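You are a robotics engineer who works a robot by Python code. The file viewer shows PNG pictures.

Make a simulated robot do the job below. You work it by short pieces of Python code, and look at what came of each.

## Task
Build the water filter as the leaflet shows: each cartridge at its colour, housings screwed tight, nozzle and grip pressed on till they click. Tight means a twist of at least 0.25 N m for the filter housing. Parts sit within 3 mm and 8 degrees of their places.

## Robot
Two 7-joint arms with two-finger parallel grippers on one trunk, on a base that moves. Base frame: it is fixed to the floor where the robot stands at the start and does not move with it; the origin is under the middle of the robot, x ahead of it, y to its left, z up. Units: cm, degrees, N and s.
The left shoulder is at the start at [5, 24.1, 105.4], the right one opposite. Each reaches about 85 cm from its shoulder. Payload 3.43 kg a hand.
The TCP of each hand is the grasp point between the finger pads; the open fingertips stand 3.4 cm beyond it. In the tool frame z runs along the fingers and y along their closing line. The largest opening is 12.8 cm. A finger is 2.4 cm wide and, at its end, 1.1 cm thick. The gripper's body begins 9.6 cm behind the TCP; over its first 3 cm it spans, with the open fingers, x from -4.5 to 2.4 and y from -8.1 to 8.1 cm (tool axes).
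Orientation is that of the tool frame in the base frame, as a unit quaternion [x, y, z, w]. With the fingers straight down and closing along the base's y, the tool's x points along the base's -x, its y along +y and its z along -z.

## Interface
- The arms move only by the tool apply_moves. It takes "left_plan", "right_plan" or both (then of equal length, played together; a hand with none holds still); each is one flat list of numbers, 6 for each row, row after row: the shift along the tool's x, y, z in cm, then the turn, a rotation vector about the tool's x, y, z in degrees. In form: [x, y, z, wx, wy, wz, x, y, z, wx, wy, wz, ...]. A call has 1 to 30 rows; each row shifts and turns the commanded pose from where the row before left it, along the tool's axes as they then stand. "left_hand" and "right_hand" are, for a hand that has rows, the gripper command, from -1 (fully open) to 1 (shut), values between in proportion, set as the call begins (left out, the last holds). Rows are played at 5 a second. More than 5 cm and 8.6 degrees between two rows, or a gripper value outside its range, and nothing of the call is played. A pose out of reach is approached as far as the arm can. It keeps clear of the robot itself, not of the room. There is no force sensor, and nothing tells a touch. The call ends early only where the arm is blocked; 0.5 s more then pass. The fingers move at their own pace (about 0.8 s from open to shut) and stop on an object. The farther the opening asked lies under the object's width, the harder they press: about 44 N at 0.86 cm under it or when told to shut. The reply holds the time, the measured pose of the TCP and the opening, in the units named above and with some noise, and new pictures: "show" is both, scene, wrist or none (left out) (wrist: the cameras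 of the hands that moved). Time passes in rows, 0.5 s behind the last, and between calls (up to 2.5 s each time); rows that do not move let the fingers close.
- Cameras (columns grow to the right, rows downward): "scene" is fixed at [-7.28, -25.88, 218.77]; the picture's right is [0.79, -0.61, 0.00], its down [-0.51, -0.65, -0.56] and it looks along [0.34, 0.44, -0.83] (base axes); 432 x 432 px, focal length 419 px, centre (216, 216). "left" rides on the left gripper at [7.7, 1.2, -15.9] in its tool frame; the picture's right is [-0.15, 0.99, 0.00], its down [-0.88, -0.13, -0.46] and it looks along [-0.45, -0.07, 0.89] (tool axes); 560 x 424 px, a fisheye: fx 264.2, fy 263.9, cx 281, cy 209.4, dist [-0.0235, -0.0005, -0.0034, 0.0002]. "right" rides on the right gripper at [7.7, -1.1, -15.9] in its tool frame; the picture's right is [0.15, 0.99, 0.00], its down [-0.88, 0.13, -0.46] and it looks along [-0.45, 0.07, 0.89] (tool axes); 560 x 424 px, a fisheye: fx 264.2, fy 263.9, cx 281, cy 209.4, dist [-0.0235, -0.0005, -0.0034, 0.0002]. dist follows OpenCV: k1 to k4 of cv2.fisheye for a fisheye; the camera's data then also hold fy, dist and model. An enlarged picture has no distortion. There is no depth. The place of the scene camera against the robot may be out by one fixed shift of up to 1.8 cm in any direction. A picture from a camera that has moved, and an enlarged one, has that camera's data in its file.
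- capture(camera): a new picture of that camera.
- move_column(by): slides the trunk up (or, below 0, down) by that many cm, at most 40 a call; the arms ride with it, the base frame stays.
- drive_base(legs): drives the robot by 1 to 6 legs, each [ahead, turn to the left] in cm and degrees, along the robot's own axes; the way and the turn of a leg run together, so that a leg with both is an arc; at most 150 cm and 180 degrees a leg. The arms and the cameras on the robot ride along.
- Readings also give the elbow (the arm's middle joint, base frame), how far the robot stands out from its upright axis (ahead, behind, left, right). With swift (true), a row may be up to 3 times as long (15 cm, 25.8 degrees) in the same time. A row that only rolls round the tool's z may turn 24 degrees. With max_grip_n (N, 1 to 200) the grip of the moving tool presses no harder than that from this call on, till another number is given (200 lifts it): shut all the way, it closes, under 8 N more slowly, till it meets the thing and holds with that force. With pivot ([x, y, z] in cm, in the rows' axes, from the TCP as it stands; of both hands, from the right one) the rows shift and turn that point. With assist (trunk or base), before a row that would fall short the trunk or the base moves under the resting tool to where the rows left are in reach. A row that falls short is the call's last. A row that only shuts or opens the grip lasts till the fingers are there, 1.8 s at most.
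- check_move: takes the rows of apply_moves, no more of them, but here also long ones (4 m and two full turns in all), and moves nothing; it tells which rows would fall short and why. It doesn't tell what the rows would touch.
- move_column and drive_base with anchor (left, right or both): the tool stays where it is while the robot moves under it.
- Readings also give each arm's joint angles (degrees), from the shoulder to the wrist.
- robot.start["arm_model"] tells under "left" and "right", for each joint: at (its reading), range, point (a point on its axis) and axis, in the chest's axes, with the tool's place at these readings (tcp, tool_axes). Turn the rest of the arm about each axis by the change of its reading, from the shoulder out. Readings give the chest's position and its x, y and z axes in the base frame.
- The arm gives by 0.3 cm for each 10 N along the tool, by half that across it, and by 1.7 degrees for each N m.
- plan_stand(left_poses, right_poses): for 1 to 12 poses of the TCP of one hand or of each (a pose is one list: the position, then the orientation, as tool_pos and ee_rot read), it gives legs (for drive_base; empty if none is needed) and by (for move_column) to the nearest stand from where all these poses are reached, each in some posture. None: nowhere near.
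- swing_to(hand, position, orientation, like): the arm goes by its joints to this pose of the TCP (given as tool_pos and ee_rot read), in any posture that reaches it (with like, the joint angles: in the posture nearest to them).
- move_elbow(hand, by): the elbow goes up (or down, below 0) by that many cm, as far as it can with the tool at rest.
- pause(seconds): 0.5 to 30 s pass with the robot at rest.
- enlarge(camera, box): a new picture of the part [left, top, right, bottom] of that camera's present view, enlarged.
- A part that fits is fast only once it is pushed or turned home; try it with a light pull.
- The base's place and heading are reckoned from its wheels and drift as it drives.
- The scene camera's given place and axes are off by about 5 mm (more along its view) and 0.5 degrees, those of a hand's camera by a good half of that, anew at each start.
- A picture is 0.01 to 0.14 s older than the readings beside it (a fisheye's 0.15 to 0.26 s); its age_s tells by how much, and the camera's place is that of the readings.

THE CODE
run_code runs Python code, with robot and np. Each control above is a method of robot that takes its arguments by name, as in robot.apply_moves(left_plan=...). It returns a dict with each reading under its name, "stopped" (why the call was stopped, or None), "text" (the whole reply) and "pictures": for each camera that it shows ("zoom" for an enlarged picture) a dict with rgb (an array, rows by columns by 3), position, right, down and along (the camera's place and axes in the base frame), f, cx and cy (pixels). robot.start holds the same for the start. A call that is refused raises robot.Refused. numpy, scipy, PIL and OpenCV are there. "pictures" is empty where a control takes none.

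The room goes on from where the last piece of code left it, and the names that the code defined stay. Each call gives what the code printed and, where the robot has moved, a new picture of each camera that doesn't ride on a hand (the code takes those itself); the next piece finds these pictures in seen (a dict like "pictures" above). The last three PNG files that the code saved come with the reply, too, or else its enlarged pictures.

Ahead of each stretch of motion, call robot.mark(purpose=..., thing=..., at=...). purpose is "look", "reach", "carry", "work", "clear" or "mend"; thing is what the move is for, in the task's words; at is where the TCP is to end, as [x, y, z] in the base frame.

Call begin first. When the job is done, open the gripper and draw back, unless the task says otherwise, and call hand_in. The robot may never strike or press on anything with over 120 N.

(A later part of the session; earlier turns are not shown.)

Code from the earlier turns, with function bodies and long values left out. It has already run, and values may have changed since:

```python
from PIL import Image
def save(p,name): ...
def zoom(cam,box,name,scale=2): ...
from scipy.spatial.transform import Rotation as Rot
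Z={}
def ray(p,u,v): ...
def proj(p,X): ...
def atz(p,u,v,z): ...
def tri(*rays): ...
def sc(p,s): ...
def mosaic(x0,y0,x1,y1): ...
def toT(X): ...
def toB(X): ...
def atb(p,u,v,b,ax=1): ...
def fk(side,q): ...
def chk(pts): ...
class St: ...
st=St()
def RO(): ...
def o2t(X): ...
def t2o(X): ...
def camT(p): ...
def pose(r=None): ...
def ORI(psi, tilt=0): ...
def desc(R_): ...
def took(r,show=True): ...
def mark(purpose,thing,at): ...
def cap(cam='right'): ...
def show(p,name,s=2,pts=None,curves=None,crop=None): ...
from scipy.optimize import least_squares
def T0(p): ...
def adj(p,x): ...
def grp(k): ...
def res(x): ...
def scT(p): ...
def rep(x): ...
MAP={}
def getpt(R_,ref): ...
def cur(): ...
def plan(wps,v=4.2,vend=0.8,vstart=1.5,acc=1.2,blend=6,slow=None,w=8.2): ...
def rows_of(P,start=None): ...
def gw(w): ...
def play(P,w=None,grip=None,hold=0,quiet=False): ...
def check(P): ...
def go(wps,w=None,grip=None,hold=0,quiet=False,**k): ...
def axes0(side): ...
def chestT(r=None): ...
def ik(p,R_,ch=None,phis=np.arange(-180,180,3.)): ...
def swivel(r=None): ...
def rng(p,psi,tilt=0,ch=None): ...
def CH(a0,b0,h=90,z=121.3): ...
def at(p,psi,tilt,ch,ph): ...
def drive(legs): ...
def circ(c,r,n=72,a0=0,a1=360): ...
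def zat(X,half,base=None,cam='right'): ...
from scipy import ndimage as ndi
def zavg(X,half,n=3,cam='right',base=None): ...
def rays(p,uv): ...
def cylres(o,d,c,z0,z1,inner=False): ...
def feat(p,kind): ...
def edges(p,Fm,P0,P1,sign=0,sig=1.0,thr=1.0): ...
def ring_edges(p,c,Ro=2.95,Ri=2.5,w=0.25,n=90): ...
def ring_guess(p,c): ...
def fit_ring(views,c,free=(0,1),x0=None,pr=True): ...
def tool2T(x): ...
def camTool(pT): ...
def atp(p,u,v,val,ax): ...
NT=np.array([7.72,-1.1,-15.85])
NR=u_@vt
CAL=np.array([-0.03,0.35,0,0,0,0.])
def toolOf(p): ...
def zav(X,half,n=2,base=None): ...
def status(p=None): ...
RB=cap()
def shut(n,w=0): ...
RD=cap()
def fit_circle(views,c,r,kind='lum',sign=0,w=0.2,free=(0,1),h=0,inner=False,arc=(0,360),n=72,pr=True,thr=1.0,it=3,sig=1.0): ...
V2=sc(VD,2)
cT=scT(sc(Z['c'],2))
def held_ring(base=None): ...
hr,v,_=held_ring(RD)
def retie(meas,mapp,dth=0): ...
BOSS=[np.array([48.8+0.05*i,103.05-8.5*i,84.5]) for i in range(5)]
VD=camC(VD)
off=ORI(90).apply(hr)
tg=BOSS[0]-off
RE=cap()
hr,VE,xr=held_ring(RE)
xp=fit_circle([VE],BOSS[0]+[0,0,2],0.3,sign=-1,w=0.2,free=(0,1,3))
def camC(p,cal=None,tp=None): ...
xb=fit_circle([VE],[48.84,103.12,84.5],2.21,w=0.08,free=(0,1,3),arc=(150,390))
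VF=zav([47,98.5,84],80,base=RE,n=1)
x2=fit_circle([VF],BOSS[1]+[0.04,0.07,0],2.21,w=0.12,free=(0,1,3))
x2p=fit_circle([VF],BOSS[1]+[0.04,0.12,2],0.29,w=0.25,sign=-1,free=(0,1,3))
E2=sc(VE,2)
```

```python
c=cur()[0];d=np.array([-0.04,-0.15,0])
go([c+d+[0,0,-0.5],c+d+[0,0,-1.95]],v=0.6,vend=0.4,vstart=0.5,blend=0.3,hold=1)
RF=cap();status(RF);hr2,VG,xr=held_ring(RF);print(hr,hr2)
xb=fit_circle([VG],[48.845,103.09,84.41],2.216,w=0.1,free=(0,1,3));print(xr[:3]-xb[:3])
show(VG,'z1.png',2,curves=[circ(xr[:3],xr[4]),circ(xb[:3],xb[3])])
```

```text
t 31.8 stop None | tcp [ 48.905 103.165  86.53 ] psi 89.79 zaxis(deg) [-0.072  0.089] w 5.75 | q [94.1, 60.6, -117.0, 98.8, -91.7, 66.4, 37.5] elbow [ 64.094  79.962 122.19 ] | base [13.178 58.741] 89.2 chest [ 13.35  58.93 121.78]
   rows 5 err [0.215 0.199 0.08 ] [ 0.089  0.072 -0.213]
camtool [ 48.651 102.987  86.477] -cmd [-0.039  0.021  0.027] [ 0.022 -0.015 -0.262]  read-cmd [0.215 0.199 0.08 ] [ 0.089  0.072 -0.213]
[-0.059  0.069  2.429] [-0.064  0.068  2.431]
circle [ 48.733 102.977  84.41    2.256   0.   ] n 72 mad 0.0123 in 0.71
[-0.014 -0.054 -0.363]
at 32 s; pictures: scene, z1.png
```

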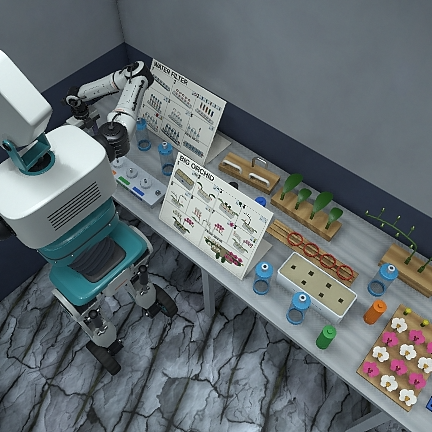

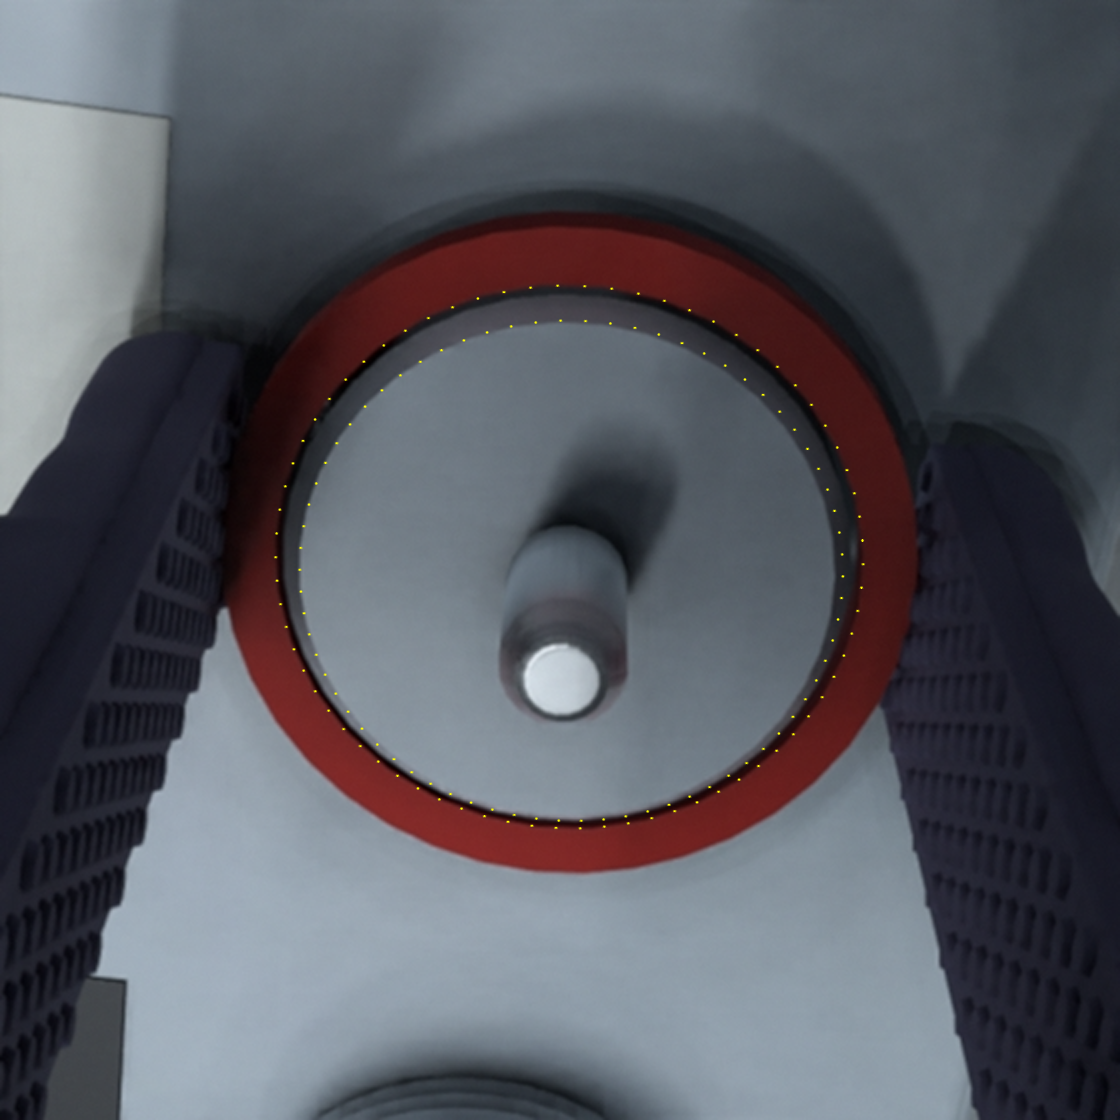

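```python
mark('clear','seal ring',[46,101,104])
shut(None,w=7.4)
RG=cap();VH=zav([48.8,103,83.4],60,base=RG,n=1)
xr=fit_ring([VH],[48.73,102.95,83.4],(0,1,2));xb=fit_circle([VH],[48.73,102.97,84.41],2.216,w=0.1,free=(0,1,3),arc=(20,340));
show(VH,'z1.png',2,curves=[circ(xr[:3],xr[4]),circ(xr[:3],xr[3])])
```

```text
t 32.5 stop None | tcp [ 48.905 103.165  86.53 ] psi 90.20 zaxis(deg) [-0.072  0.089] w 7.34 | q [94.0, 60.6, -117.0, 98.8, -91.7, 66.4, 37.0] elbow [ 64.094  79.962 122.19 ] | base [13.178 58.741] 89.2 chest [ 13.348  58.92  121.78 ]
   rows 1 err [0.215 0.199 0.08 ] [0.089 0.072 0.198]
ring [ 48.791 103.242  83.386   2.944   2.483   0.49 ] n 146 mad 0.0055
circle [ 48.786 103.149  84.41    2.265   0.   ] n 72 mad 0.0068 in 0.82
at 33 s; pictures: scene, z1.png
```

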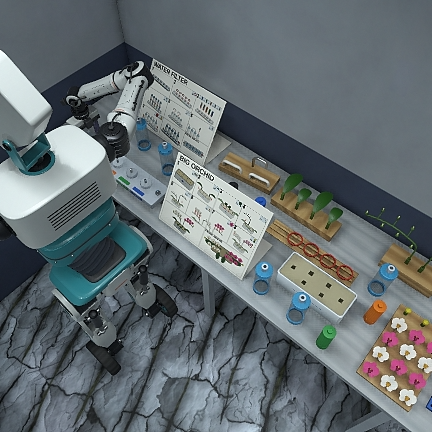

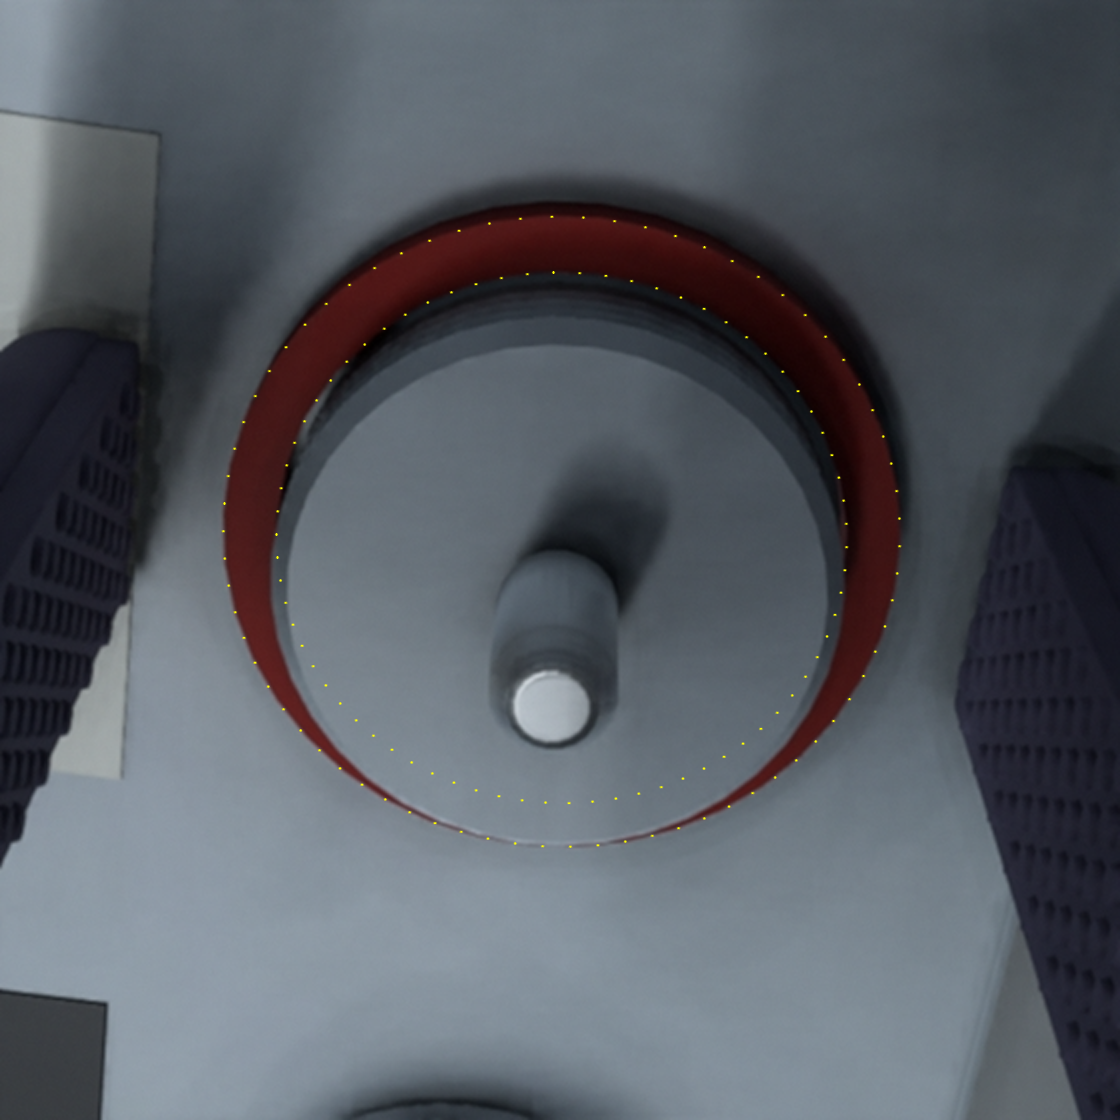

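```python
BOSS=[np.array([48.8+0.05*i,103.05-8.5*i,84.41]) for i in range(5)];PINZ=86.3
def basepose():
    c,Rc=chestT();return c[0],c[1],np.degrees(np.arctan2(Rc[1,0],Rc[0,0]))
def rail(b0,a_des=12.5):
    a,b,h=basepose();d=b0-b;e=h-90
    # pick the turn that best keeps the line and the heading
    f=lambda t:(a-d*np.radians(e+t/2)-a_des)**2+(1.0*(e+t))**2+0.3*t*t
    ts=np.linspace(-4,4,81);t=ts[np.argmin([f(t) for t in ts])]
    if abs(t)<0.35:t=0
    print('drive',round(d,1),round(t,1));return drive([[d,t]])
def retract(z=106,x=44,zup=None,w=None):
    c=cur()[0];a,b,h=basepose()
    return go([[c[0],c[1],zup or min(z-3,c[2]+12)],[44,b+x,z]],blend=7,vend=1.5,w=w)
RM={1:np.array([68.5,14.85,82.0]),2:np.array([68.40,8.0,82.0]),3:np.array([68.48,0.77,82.0]),4:np.array([68.56,-6.47,82.0]),5:np.array([68.63,-13.71,82.0])}
retract()
mark('reach','seal ring',[RM[2][0],RM[2][1],84.9])
rail(RM[2][1]-43)
RH=cap();show(camC(RH),'right.png',2,curves=[circ(RM[i],2.94) for i in (2,3,4,5)])
```

```text
t 34.4 stop None | tcp [ 44.083 103.02  105.95 ] psi 90.36 zaxis(deg) [0.016 0.161] w 7.34 | q [115.6, 58.1, -108.5, 103.9, -76.4, 90.2, 42.6] elbow [ 62.917  79.656 128.8  ] | base [13.178 58.741] 89.2 chest [ 13.377  58.812 121.9  ]
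   rows 7 err [ 0.083  0.099 -0.05 ] [ 0.161 -0.017  0.359]
drive -93.8 0.6
t 39.1 stop None | tcp [ 42.719   9.649 106.   ] psi 90.93 zaxis(deg) [-0.146  0.177] w 7.34 | q [115.5, 58.1, -108.5, 104.0, -76.4, 90.1, 42.6] elbow [ 61.927 -13.68  128.93 ] | base [ 12.598 -34.885] 89.9 chest [ 12.363 -34.836 121.66 ]
at 39 s; pictures: scene, right.png
```

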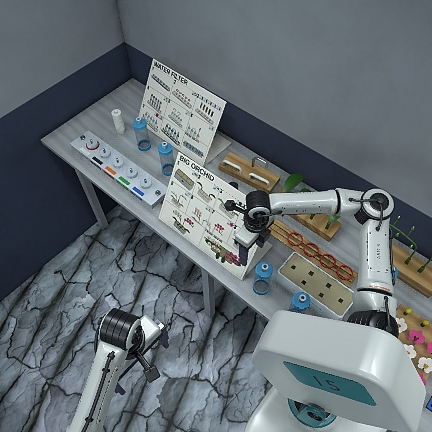

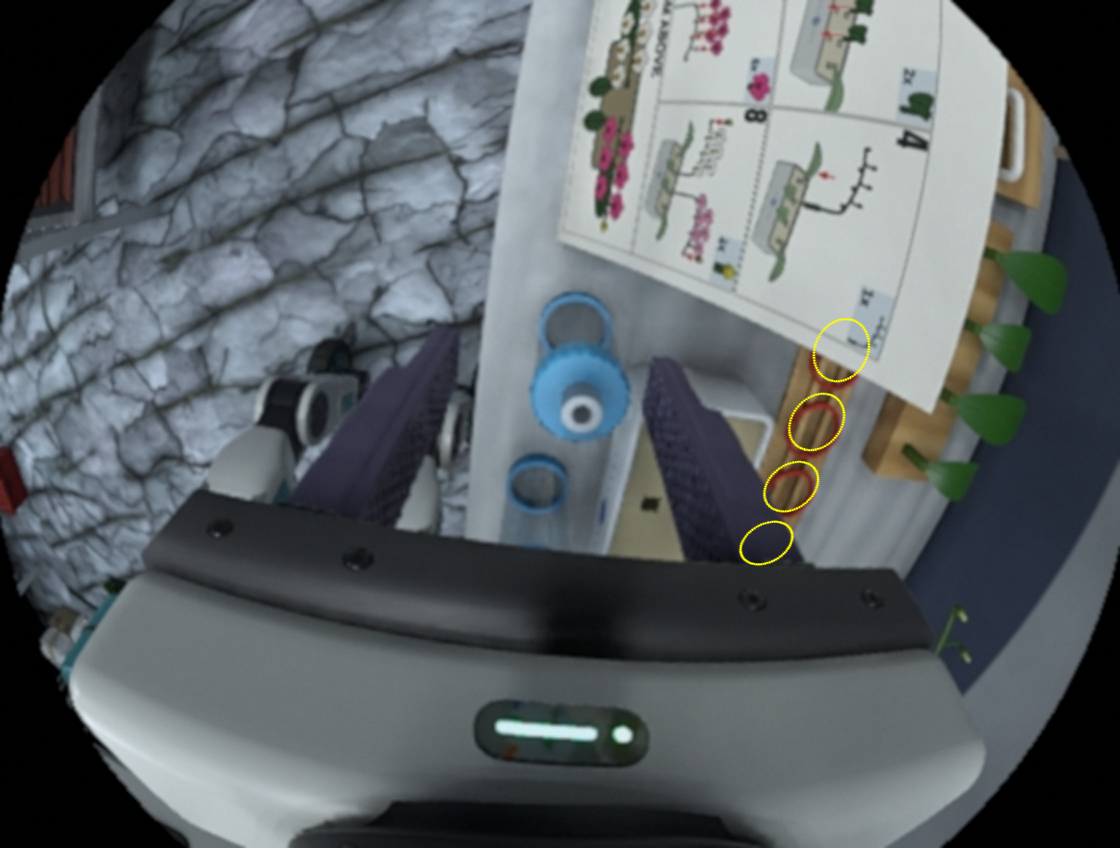

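```python
V_=zav(RM[3],34,base=RH,n=1);x3=fit_ring([V_],ring_guess(V_,RM[3]),(0,1))
V2_=zav([44.5,6,96],30,base=RH,n=1);g=atz(sc(camC(RH),2),581,414,96);xh=fit_circle([V2_],g,0.6,sign=1,w=0.2,free=(0,1,3));xh2=fit_circle([V2_],g,1.15,sign=0,w=0.2,free=(0,1,3))
print(MAP['H3'],atz(sc(camC(RH),2),538,484,81.2),MAP['H4'])
Image.fromarray(np.hstack([show(V_,None,1,curves=[circ(x3[:3],x3[3])]),show(V2_,None,1,curves=[circ(xh[:3],xh[3],30),circ(xh2[:3],xh2[3],30)])])).save('z1.png')
retie(x3[:3],RM[3])
c2=sc(camC(RH),2);bl=atz(c2,560,242,80.1);print(bl,atp(c2,932,412,bl[1],1),atp(c2,932,412,13,1),cur()[0])
```

```text
ring [68.597 -0.231 82.     2.944  2.483  0.49 ] n 180 mad 0.0254
circle [44.978  4.775 96.     0.571  0.   ] n 72 mad 0.0015 in 1.0
circle [44.973  4.786 96.     1.122  0.   ] n 72 mad 0.006 in 0.94
[44.96  6.13 96.  ] [ 44.023 -10.076  81.2  ] [44.1 -9.3 96. ]
[42.449 12.733 80.1  ] [ 59.023  12.733 104.798] [ 58.195  13.    105.609] [ 42.601  10.651 106.   ]
at 39 s; pictures: z1.png
```

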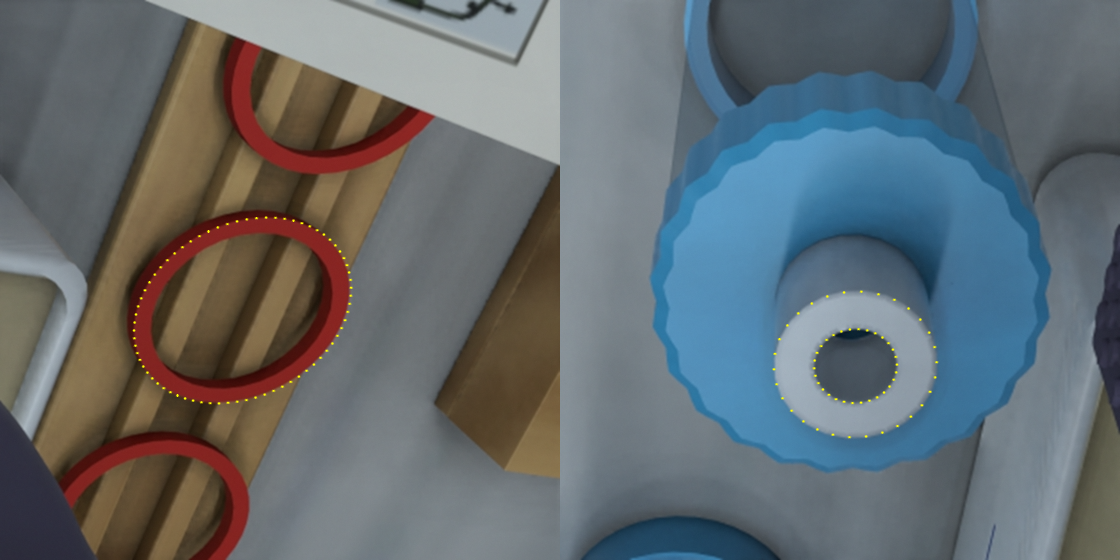

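```python
def over_ring(i):
    m=RM[i];mark('reach','seal ring',[m[0],m[1],84.9])
    P=plan([[54,m[1]-0.3,105,90,0],[m[0],m[1],101.5],[m[0],m[1],87.9]],blend=[6,8]);check(P);play(P,w=7.4,hold=1)
    R_=cap();V=zav(m,66,base=R_,n=1);x=fit_ring([V],ring_guess(V,m),(0,1,2));t,Rt=V['tp']
    rel=x[:3]-t;print('ring rel tool',rel);show(V,'z1.png',1,curves=[circ(x[:3],x[3]),circ(x[:3],x[4])]);return rel
rel=over_ring(2)
```

```text
11 rows: every row is in reach
t 41.6 stop None | tcp [68.471  8.067 87.73 ] psi 89.95 zaxis(deg) [-0.017 -0.161] w 7.34 | q [94.0, 76.4, -115.3, 77.5, -84.2, 69.6, -0.4] elbow [ 66.113 -19.995 121.58 ] | base [ 12.477 -33.852] 89.9 chest [ 12.35  -33.724 121.9  ]
   rows 12 err [ 0.071  0.067 -0.17 ] [-0.161  0.017 -0.052]
ring [68.123  8.195 81.412  2.944  2.483  0.49 ] n 180 mad 0.0036
ring rel tool [-0.169  0.16  -6.383]
at 42 s; pictures: scene, z1.png
```

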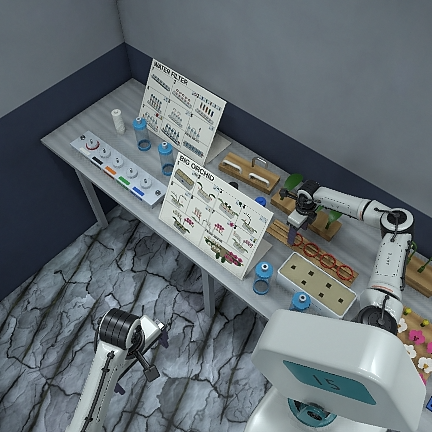

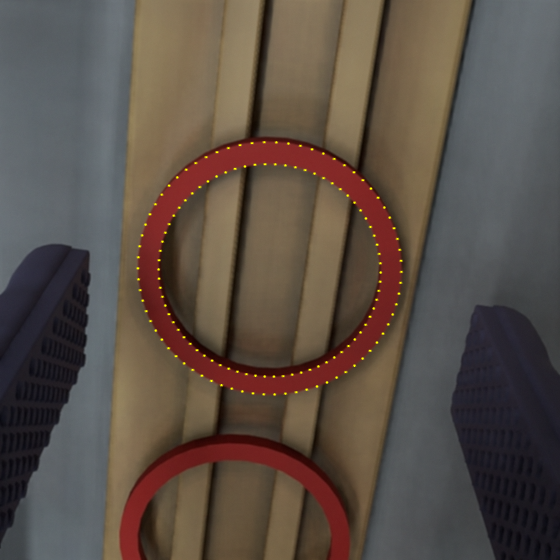

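```python
def grab_ring(rel):
    c=cur()[0];go([c+[rel[0],rel[1],rel[2]+2.72]],v=1.6,vend=0.6,vstart=1.0,quiet=True);shut(15)
    hr,v,x=held_ring();print('held',hr,x[:3]);show(v,'z1.png',1,curves=[circ(x[:3],x[3]),circ(x[:3],x[4])]);return hr
hr=grab_ring(rel)
```

```text
t 44.3 stop None | tcp [68.311  8.182 84.11 ] psi 89.95 zaxis(deg) [0. 0.] w 5.78 | q [92.5, 73.4, -121.0, 74.8, -81.1, 62.8, -1.2] elbow [ 65.652 -18.683 121.54 ] | base [ 12.477 -33.852] 89.9 chest [ 12.275 -33.79  121.91 ]
   rows 1 err [ 0.08   0.022 -0.127] [ 0.     0.    -0.052]
held [0.068 0.071 2.189] [68.223  8.397 82.049]
at 44 s; pictures: scene, z1.png
```

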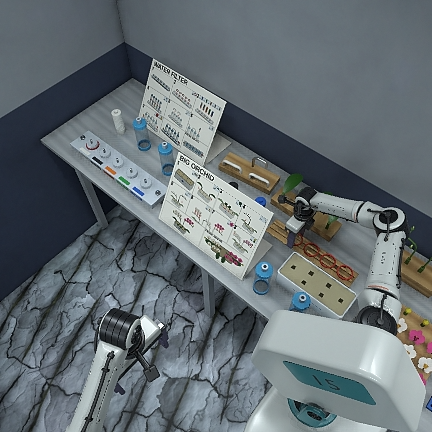

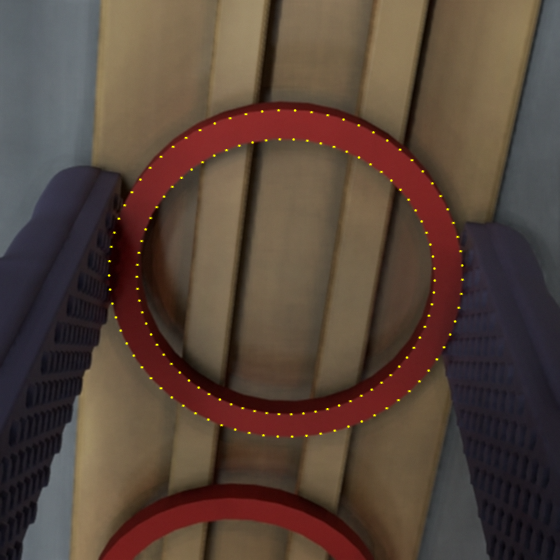

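```python
BOSS=[np.array([48.8+0.05*i,103.05-8.5*i,84.7]) for i in range(5)];PINZ=86.6
def carry_ring(i):
    m=BOSS[i];mark('carry','seal ring',[m[0],m[1],86.6]);c=cur()[0];a,b,h=basepose()
    P=plan([[c[0],c[1],102],[55,c[1],106],[44.5,b+44,107]],blend=[8,5],vend=1.5);check(P);play(P)
    rail(m[1]-44.5)
def find_pin(V,g,z=None,r=0.29,rad=2.5):
    """brightest small disc near g"""
    I=feat(V,'lum');u,v=proj(V,g);d=np.linalg.norm(np.array(g)-V['position']);s=V['f']*r/d
    L=ndi.gaussian_filter(I,s*0.6)-ndi.gaussian_filter(I,s*1.5);yy,xx=np.mgrid[:I.shape[0],:I.shape[1]]
    L[np.hypot(xx-u,yy-v)>rad*V['f']/d]=-1e9;j,i=np.unravel_index(np.argmax(L),L.shape)
    return fit_circle([V],atz(V,i+.5,j+.5,g[2]),r,sign=-1,w=0.12,free=(0,1,3),pr=False)
def pinOf(i): return np.r_[BOSS[i][:2],PINZ]
carry_ring(1)
RI=cap();V_=zav([48.8,97,85],90,base=RI,n=1);ps=[find_pin(V_,pinOf(i)) for i in (0,1,2)];print(np.array(ps))
show(V_,'z1.png',2,curves=[circ(p[:3],0.5,20) for p in ps])
```

```text
12 rows: every row is in reach
t 47.2 stop None | tcp [ 44.546  10.131 106.91 ] psi 89.95 zaxis(deg) [ 0.072 -0.089] w 5.78 | q [115.9, 60.7, -107.3, 103.5, -76.7, 92.7, 41.0] elbow [ 62.932 -13.373 128.85 ] | base [ 12.477 -33.852] 89.9 chest [ 12.283 -33.802 121.95 ]
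   rows 12 err [ 0.046 -0.079 -0.09 ] [-0.089 -0.072 -0.052]
drive 83.9 0
t 51.7 stop None | tcp [ 45.38   95.153 106.85 ] psi 89.95 zaxis(deg) [0. 0.] w 5.78 | q [115.8, 60.8, -107.2, 103.5, -76.6, 92.7, 40.9] elbow [ 63.747  71.367 128.65 ] | base [13.063 51.211] 89.9 chest [ 12.987  51.186 121.87 ]
[[ 49.32  103.493  86.6     0.301   0.   ]
 [ 46.516  94.053  86.6     0.333   0.   ]
 [ 50.535  86.505  86.6     0.346   0.   ]]
at 52 s; pictures: scene, z1.png
```

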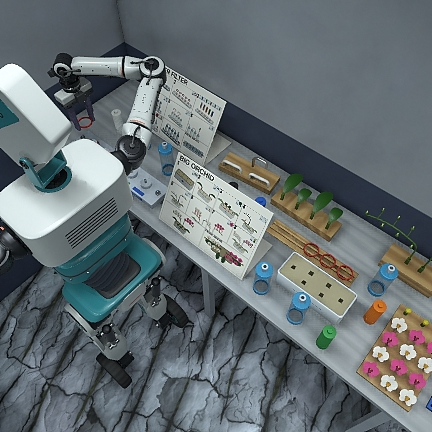

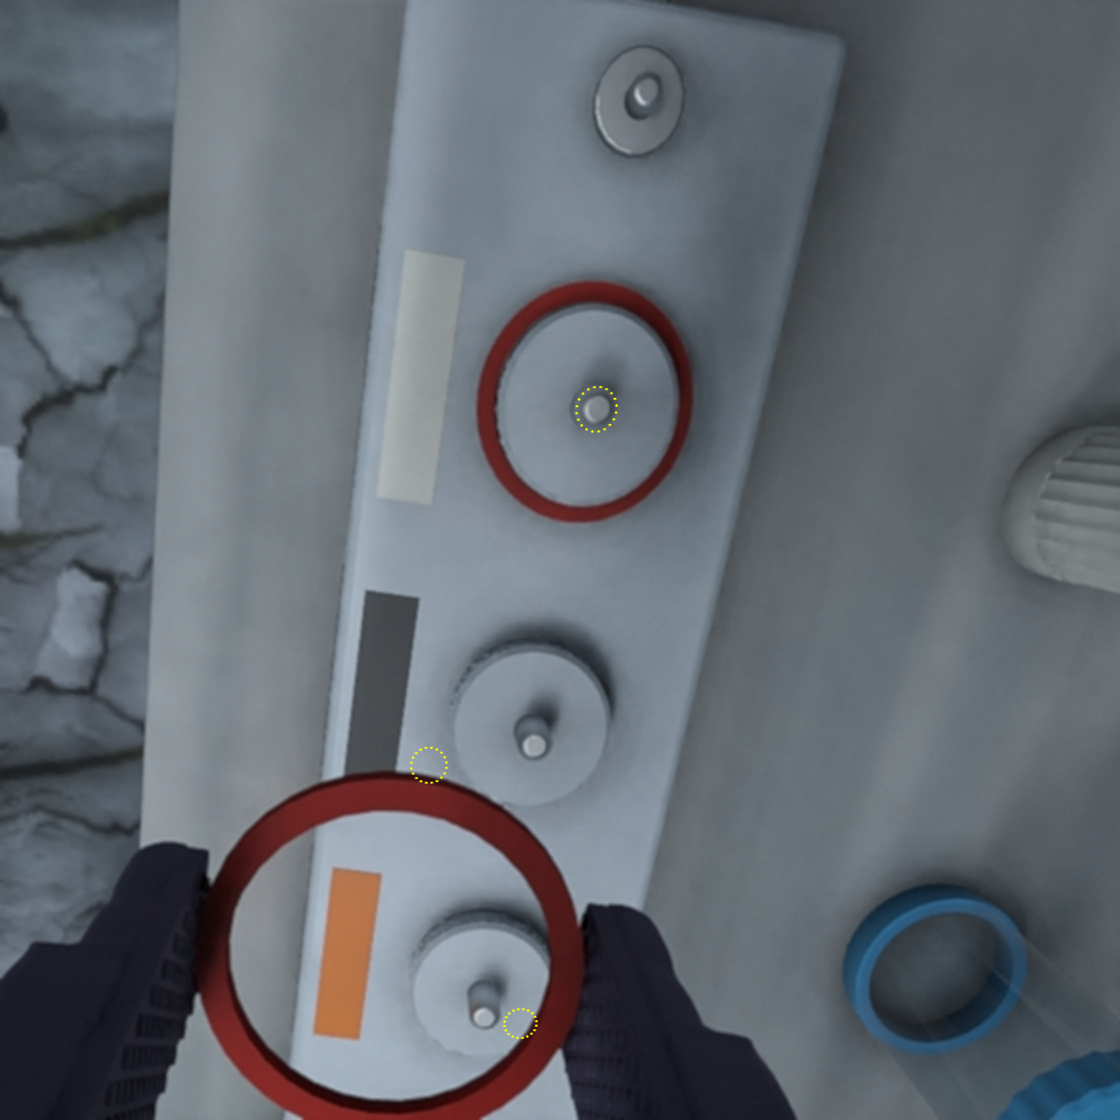

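```python
def find_pin(V,g,r=0.29,rad=2.5,pr=False):
    I=ndi.gaussian_filter(feat(V,'lum'),0.8);gs=np.arange(-rad,rad+.01,0.04);A,B=np.meshgrid(gs,gs);C=np.c_[A.ravel()+g[0],B.ravel()+g[1],np.full(A.size,g[2])]
    def smp(X):
        uv=proj(V,X);return ndi.map_coordinates(I,[uv[:,1]-.5,uv[:,0]-.5],order=1,mode='nearest')
    ang=np.radians(np.arange(0,360,30));D=np.c_[np.cos(ang),np.sin(ang),0*ang]
    df=np.array([smp(C+d*r*0.65)-smp(C+d*r*1.3) for d in D]);sc_=np.sort(df,0)[:4].mean(0)
    return fit_circle([V],C[np.argmax(sc_)],r,sign=-1,w=0.1,free=(0,1,3),pr=pr)
ps=np.array([find_pin(V_,pinOf(i)) for i in (0,1,2)]);print(ps)
def tie_row(ps,idx,i):
    M=np.array([pinOf(k) for k in idx]);d=ps[0,:2]-ps[-1,:2];m=M[0,:2]-M[-1,:2]
    dth=np.degrees(np.arctan2(d[1],d[0])-np.arctan2(m[1],m[0]));print('spacing',np.linalg.norm(d)/(len(idx)-1),'dth',dth)
    retie(ps[idx.index(i),:3],pinOf(i),dth)
tie_row(ps,[0,1,2],1)
def over_boss(i):
    hr,_,_=held_ring();tg=BOSS[i]-ORI(90).apply(hr);c=cur()[0]
    go([[tg[0],tg[1],97,90,0],[tg[0],tg[1],BOSS[i][2]+hr[2]+0.5+0.8]],blend=6)
    R_=cap();hr,V,xr=held_ring(R_);xp=find_pin(V,pinOf(i),rad=1.0,pr=True)
    xb=fit_circle([V],np.r_[xp[:2],BOSS[i][2]],2.225,w=0.06,free=(0,1,3),arc=(160,380))
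    print('held',hr,'ring',xr[:3],'pin-ring',xp[:2]-xr[:2],'boss-ring',xb[:2]-xr[:2])
    show(V,'z1.png',2,curves=[circ(xr[:3],xr[4]),circ(xb[:3],xb[3]),circ(xp[:3],xp[3],24)]);return xr,xp,xb,R_
xr,xp,xb,RJ=over_boss(1)
VF=zav(BOSS[1]+[-1.5,-4.5,0],80,base=RJ,n=1)
x2=fit_circle([VF],np.r_[xb[:2]+[0.05,-8.5],84.7],2.225,w=0.12,free=(0,1,3));print(np.linalg.norm(x2[:2]-xb[:2]))
```

```text
[[ 49.32  103.493  86.6     0.301   0.   ]
 [ 49.35   95.019  86.6     0.3     0.   ]
 [ 49.385  86.557  86.6     0.301   0.   ]]
spacing 8.467785154157038 dth -0.11754391817200083
t 53.5 stop None | tcp [48.751 94.435 88.18 ] psi 90.07 zaxis(deg) [-0.016 -0.161] w 5.78 | q [96.1, 63.7, -116.6, 100.9, -91.2, 69.0, 36.6] elbow [ 63.684  70.928 122.64 ] | base [12.652 50.709] 90.0 chest [ 12.622  50.664 121.84 ]
   rows 7 err [-0.03  -0.042 -0.006] [-0.161  0.017  0.065]
circle [48.677 94.811 86.6    0.286  0.   ] n 72 mad 0.0037 in 1.0
circle [48.696 94.792 84.7    2.183  0.   ] n 70 mad 0.0036 in 0.97
held [0.077 0.07  2.186] ring [48.743 94.557 86.028] pin-ring [-0.066  0.254] boss-ring [-0.047  0.235]
circle [48.745 86.426 84.7    2.182  0.   ] n 51 mad 0.002 in 0.96
8.366230893688863
at 54 s; pictures: scene, z1.png
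```

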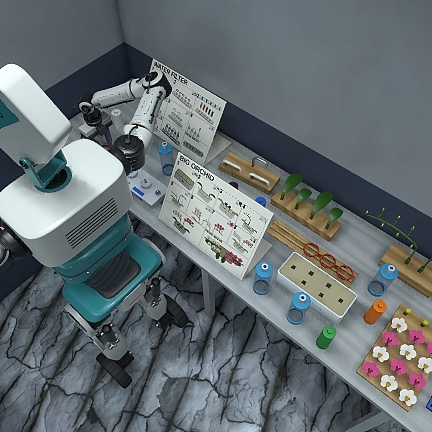

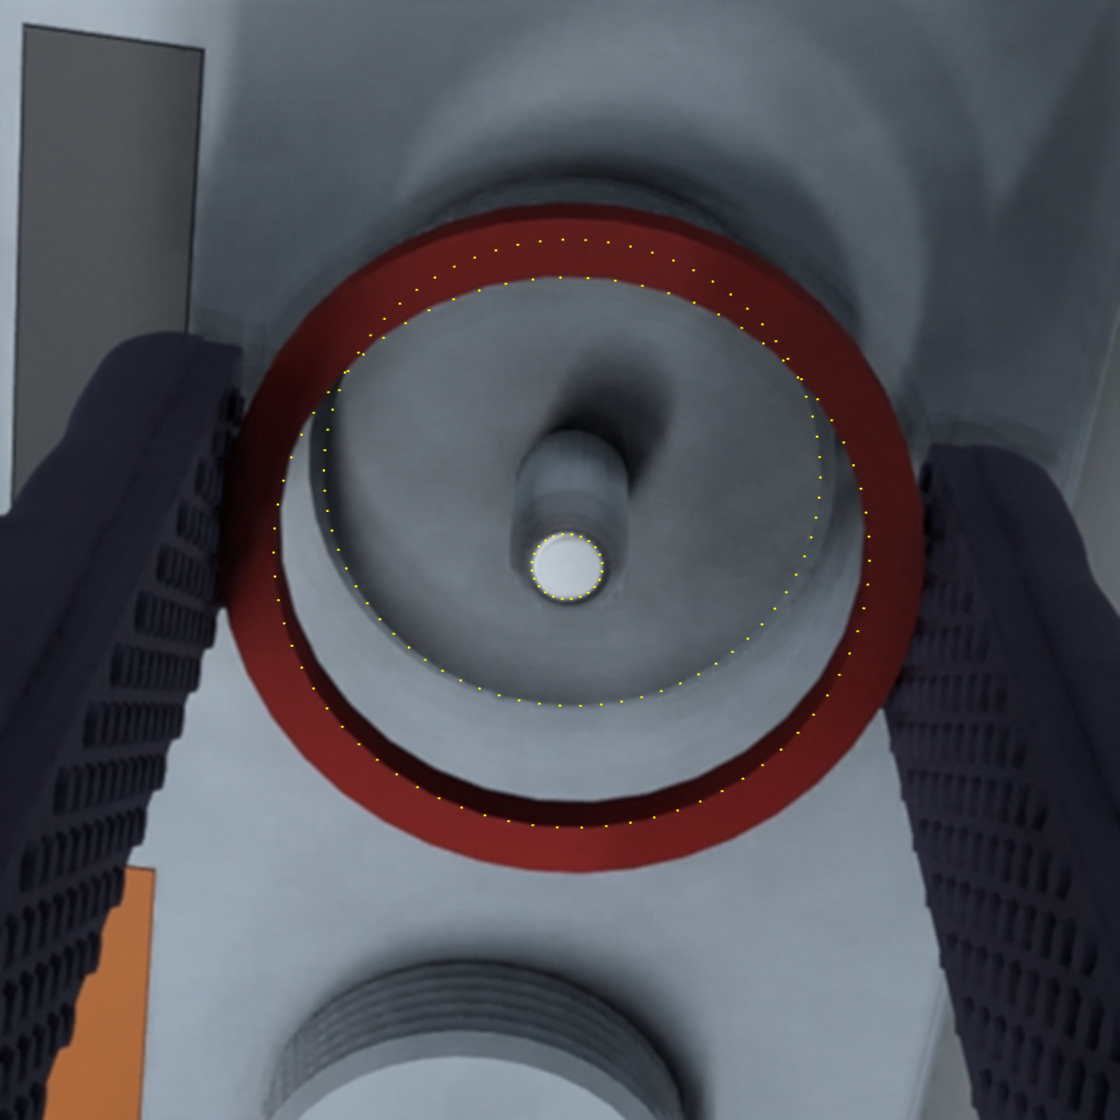

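```python
took(robot.pause(seconds=0.5))
R_=cap();status(RJ);status(R_);hr,V,xr=held_ring(R_);xp=find_pin(V,pinOf(1),rad=1.0,pr=True)
xb=fit_circle([V],np.r_[xp[:2],84.7],2.2,w=0.06,free=(0,1,3),arc=(160,380))
VF=zav(BOSS[1]+[-1.5,-4.5,0],80,base=R_,n=1)
x2=fit_circle([VF],np.r_[xb[:2]+[0.05,-8.4],84.7],2.2,w=0.12,free=(0,1,3));print(np.linalg.norm(x2[:2]-xb[:2]),xr[:3],R_['age_s'],RJ['age_s'])
show(V,'z1.png',0.5)
```

```text
t 54.0 stop None | tcp [48.749 94.426 88.19 ] psi 90.07 zaxis(deg) [0. 0.] w 5.78 | q [96.1, 63.8, -116.5, 101.0, -91.3, 68.9, 36.6] elbow [ 63.684  70.928 122.64 ] | base [12.652 50.709] 90.0 chest [ 12.622  50.664 121.84 ]
camtool [48.671 94.487 88.214] -cmd [-0.11   0.009  0.028] [-0.172 -0.06  -0.139]  read-cmd [-0.032 -0.052  0.004] [-0.     0.     0.065]
camtool [48.679 94.479 88.226] -cmd [-0.103  0.001  0.04 ] [-0.115 -0.029 -0.134]  read-cmd [-0.032 -0.052  0.004] [-0.     0.     0.065]
circle [48.706 94.679 86.6    0.291  0.   ] n 72 mad 0.0032 in 1.0
circle [48.72  94.666 84.7    2.224  0.   ] n 72 mad 0.0047 in 0.88
circle [48.77  86.145 84.7    2.223  0.   ] n 47 mad 0.0017 in 1.0
8.522039821349058 [48.749 94.548 86.039] 0.238 0.23
at 54 s; pictures: scene, z1.png
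```

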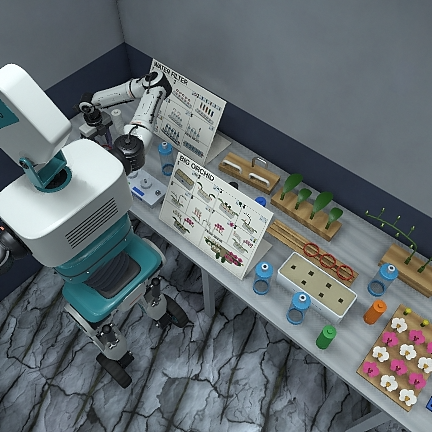

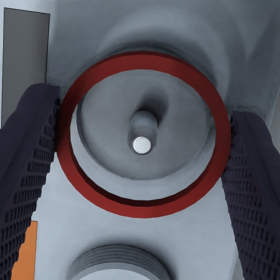

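```python
BOSS=[np.array([48.8+0.05*i,103.05-8.5*i,84.75]) for i in range(5)];PINZ=86.62;BASEZ=83.2
def rest(): took(robot.pause(seconds=0.5),show=False)
def boss_meas(i):
    R_=cap();hr,V,xr=held_ring(R_);xp=find_pin(V,pinOf(i),rad=1.0,pr=True)
    xb=fit_circle([V],np.r_[xp[:2],BOSS[i][2]],2.218,w=0.06,free=(0,1,3),arc=(160,380))
    print('held',hr,'ring',xr[:3],'pin-ring',xp[:2]-xr[:2],'boss-ring',xb[:2]-xr[:2])
    show(V,'z1.png',1,curves=[circ(xr[:3],xr[4]),circ(xb[:3],xb[3]),circ(xp[:3],xp[3],24)]);return xr,xp,xb,V
def set_ring(i,xr,xp,V):
    c=cur()[0];d=np.r_[xp[:2]-xr[:2]-[0,0.03],0];dz=BASEZ+3.48-V['tp'][0][2];print(d,dz)
    go([c+d+[0,0,-0.4],c+d+[0,0,dz]],v=0.6,vend=0.4,vstart=0.5,blend=0.3)
    hr2,VG,xr2=held_ring();xp2=find_pin(VG,pinOf(i),rad=1.0);print('held',hr2,'pin-ring',xp2[:3]-xr2[:3]);show(VG,'z2.png',1);return hr2
xr,xp,xb,V=boss_meas(1);set_ring(1,xr,xp,V)
```

```text
circle [48.705 94.688 86.62   0.291  0.   ] n 72 mad 0.0032 in 1.0
circle [48.717 94.685 84.75   2.218  0.   ] n 72 mad 0.0054 in 0.89
held [0.074 0.07  2.187] ring [48.75  94.549 86.039] pin-ring [-0.045  0.139] boss-ring [-0.032  0.136]
[-0.045  0.109  0.   ] -1.5461123942008186
t 55.0 stop None | tcp [48.756 94.557 86.59 ] psi 90.07 zaxis(deg) [0. 0.] w 5.78 | q [94.1, 62.8, -116.8, 99.6, -92.0, 66.9, 36.6] elbow [ 63.628  71.399 122.26 ] | base [12.652 50.709] 90.0 chest [ 12.622  50.664 121.84 ]
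   rows 3 err [ 0.02 -0.03 -0.05] [-0.     0.     0.065]
held [0.07  0.069 2.199] pin-ring [-0.045  0.169  2.236]
at 55 s; pictures: scene, z1.png, z2.png
```

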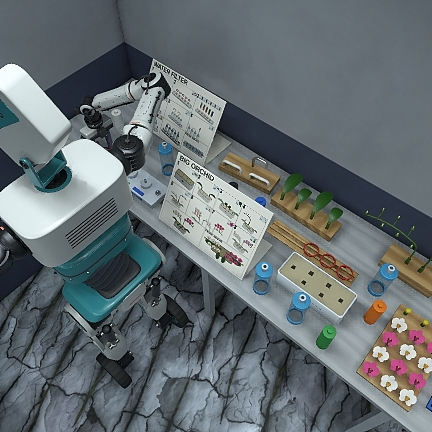

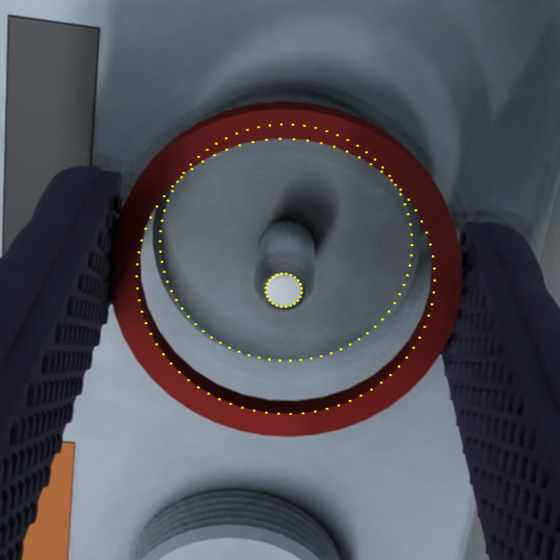

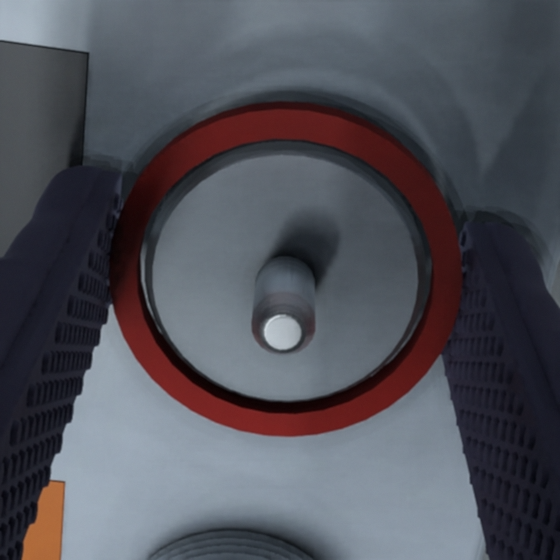

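```python
def drop_ring(i):
    a,b,h=basepose();mark('clear','seal ring',[44,b+44,106]);shut(None,w=7.4)
    VH=zav(BOSS[i]-[0,0,1],60,n=1);xp=find_pin(VH,pinOf(i),rad=1.0)
    xr=fit_ring([VH],np.r_[xp[:2],83.6],(0,1,2));print('ring-pin',xr[:3]-xp[:3],xp)
    show(VH,'z1.png',1,curves=[circ(xr[:3],xr[4]),circ(xr[:3],xr[3])]);return xr
drop_ring(1)
```

```text
t 55.7 stop None | tcp [48.766 94.555 86.58 ] psi 90.07 zaxis(deg) [0. 0.] w 7.37 | q [94.1, 62.8, -116.8, 99.6, -92.0, 66.9, 36.6] elbow [ 63.628  71.399 122.26 ] | base [12.652 50.709] 90.0 chest [ 12.622  50.664 121.84 ]
   rows 1 err [ 0.029 -0.032 -0.06 ] [-0.     0.     0.065]
ring [48.85  94.638 83.831  2.944  2.483  0.49 ] n 152 mad 0.0091
ring-pin [ 0.027 -0.034 -2.789] [48.823 94.672 86.62   0.288  0.   ]
at 56 s; pictures: scene, z1.png
```

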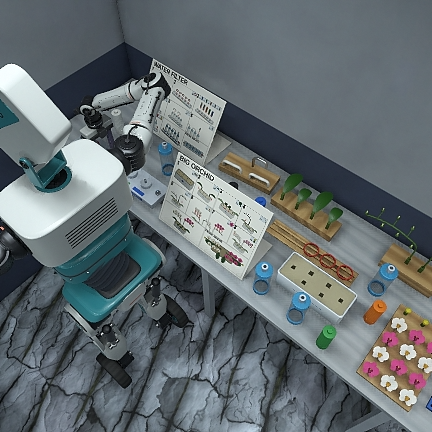

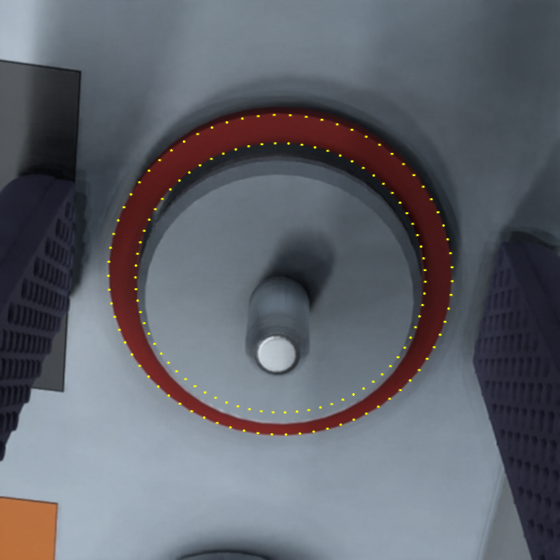

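```python
def ring_check(i):
    VH=zav(BOSS[i]-[0,0,1],60,n=1);xp=find_pin(VH,pinOf(i),rad=1.0)
    xr=fit_ring([VH],np.r_[xp[:2],83.6],(0,1,2));print('ring-pin',xr[:3]-xp[:3],xp)
    show(VH,'z1.png',1,curves=[circ(xr[:3],xr[4]),circ(xr[:3],xr[3])]);return xr
rest();ring_check(1)
```

```text
ring [48.871 94.576 83.323  2.944  2.483  0.49 ] n 148 mad 0.0056
ring-pin [ 0.057 -0.105 -3.297] [48.815 94.681 86.62   0.288  0.   ]
at 56 s; pictures: scene, z1.png
```

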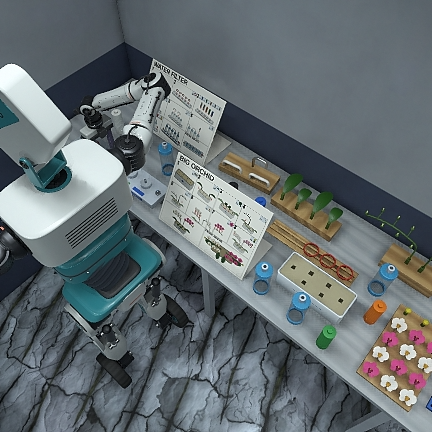

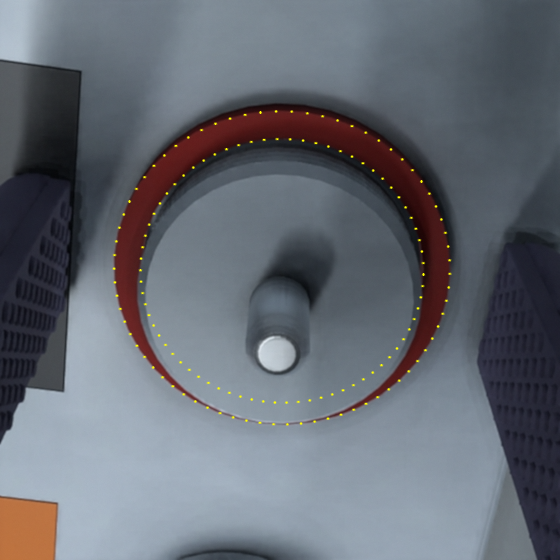

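```python
def fetch_ring_a(i):
    retract();mark('reach','seal ring',[RM[i][0],RM[i][1],84.9]);rail(RM[i][1]-43)
    R_=cap();V_=zav(RM[i],40,base=R_,n=1);x=fit_ring([V_],ring_guess(V_,RM[i]),(0,1));print('off',x[:3]-RM[i])
    Image.fromarray(np.hstack([show(camC(R_),None,1)[:420],show(V_,None,0.75,curves=[circ(x[:3],x[3])])])).save('z1.png');return x
x=fetch_ring_a(3)
```

```text
t 58.1 stop None | tcp [ 43.874  94.802 106.02 ] psi 90.07 zaxis(deg) [0. 0.] w 7.37 | q [114.6, 59.9, -107.2, 104.4, -77.2, 91.4, 42.6] elbow [ 62.901  71.539 128.48 ] | base [12.652 50.709] 90.0 chest [ 12.632  50.662 121.87 ]
   rows 7 err [-0.126  0.139  0.02 ] [-0.     0.     0.065]
drive -92.9 0
t 62.8 stop None | tcp [ 44.665   1.196 105.96 ] psi 90.07 zaxis(deg) [-0.089 -0.072] w 7.37 | q [114.6, 60.0, -107.1, 104.4, -77.2, 91.4, 42.5] elbow [ 63.507 -22.171 128.45 ] | base [ 13.439 -43.407] 89.9 chest [ 13.403 -42.94  121.98 ]
ring [69.493 -0.202 82.     2.944  2.483  0.49 ] n 180 mad 0.0139
off [ 1.013 -0.972  0.   ]
at 63 s; pictures: scene, z1.png
```

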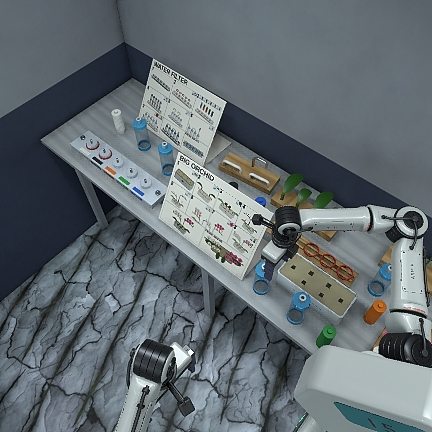

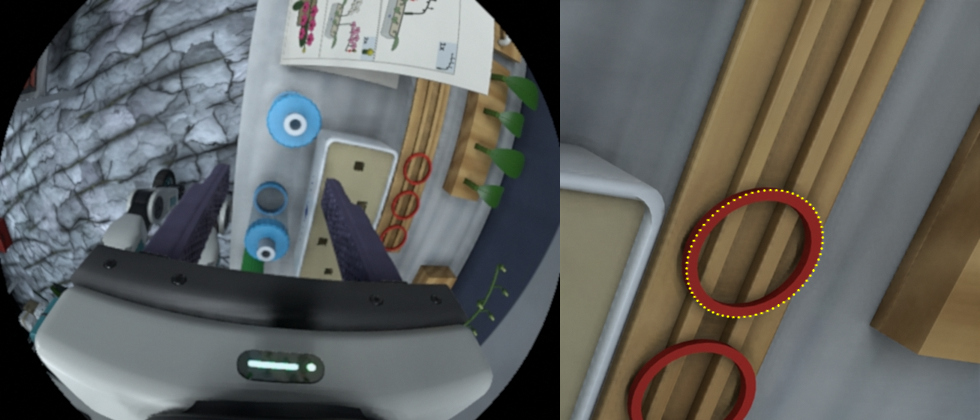

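```python
retie(x[:3],RM[3])
cb=camC(RB,tp=(np.zeros(3),Rot.identity()));cb2=sc(cb,2)
for u,v in[(440,327),(395,368),(375,372),(330,432),(290,495),(672,360),(700,405),(722,414),(770,500),(803,560)]: print(atp(cb2,u,v,1.2,0))
R_=cap();c=camC(R_);print('pot rim',[atz(c,u,v,87.6) for u,v in[(397,150),(392,185)]],[atz(scT(sc(Z['b'],2)),u,v,87.6) for u,v in[(290,448),(600,655),(820,815)]])
```

```text
[ 1.2   -4.554  3.377]
[ 1.2   -5.041 -1.079]
[ 1.2   -5.548 -1.565]
[ 1.2   -5.482 -5.383]
[ 1.2   -5.354 -8.031]
[1.2   4.574 3.302]
[ 1.2    4.745 -0.735]
[ 1.2    5.397 -1.194]
[ 1.2    5.392 -5.927]
[ 1.2    5.441 -8.173]
pot rim [array([60.298,  4.165, 87.6  ]), array([61.139, -1.202, 87.6  ])] [array([60.654,  3.486, 87.6  ]), array([ 61.002, -11.274,  87.6  ]), array([ 60.757, -21.411,  87.6  ])]
at 63 s; pictures: none, as the robot has not moved
```

```python
def over_ring(i):
    m=RM[i];mark('reach','seal ring',[m[0],m[1],84.9])
    P=plan([[54,m[1],105,90,0],[m[0],m[1],101],[m[0],m[1],87.9]],blend=[6,8]);check(P);play(P,w=7.4);rest()
    R_=cap();V=zav(m,66,base=R_,n=1);x=fit_ring([V],ring_guess(V,m),(0,1,2));t,Rt=V['tp']
    rel=x[:3]-t;print('ring rel tool',rel);show(V,'z2.png',1,curves=[circ(x[:3],x[3]),circ(x[:3],x[4])]);return rel
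rel=over_ring(3)
assert abs(rel[0])<0.7 and abs(rel[1])<1 and -6.3<rel[2]<-5.5
hr=grab_ring(rel)
```

```text
11 rows: every row is in reach
t 65.4 stop None | tcp [68.476  0.978 88.03 ] psi 90.07 zaxis(deg) [-0.089 -0.072] w 7.37 | q [93.8, 75.3, -114.8, 75.9, -83.6, 70.0, -0.9] elbow [ 66.094 -27.184 121.91 ] | base [ 12.424 -42.394] 89.9 chest [ 12.406 -41.788 121.99 ]
   rows 11 err [-0.004  0.208  0.13 ] [-0.072  0.089  0.065]
ring [68.285  1.511 81.911  2.944  2.483  0.49 ] n 180 mad 0.0036
ring rel tool [-0.057  0.451 -6.219]
t 68.7 stop None | tcp [68.435  1.374 84.51 ] psi 90.07 zaxis(deg) [-0.016 -0.161] w 5.76 | q [89.1, 72.5, -115.0, 72.5, -82.0, 65.5, -1.8] elbow [ 65.515 -25.788 120.22 ] | base [ 12.424 -42.394] 89.9 chest [ 12.462 -41.963 121.38 ]
   rows 1 err [0.013 0.153 0.109] [-0.161  0.017  0.065]
held [0.037 0.058 2.516] [68.488  1.345 81.952]
at 69 s; pictures: scene, z2.png, z1.png
```

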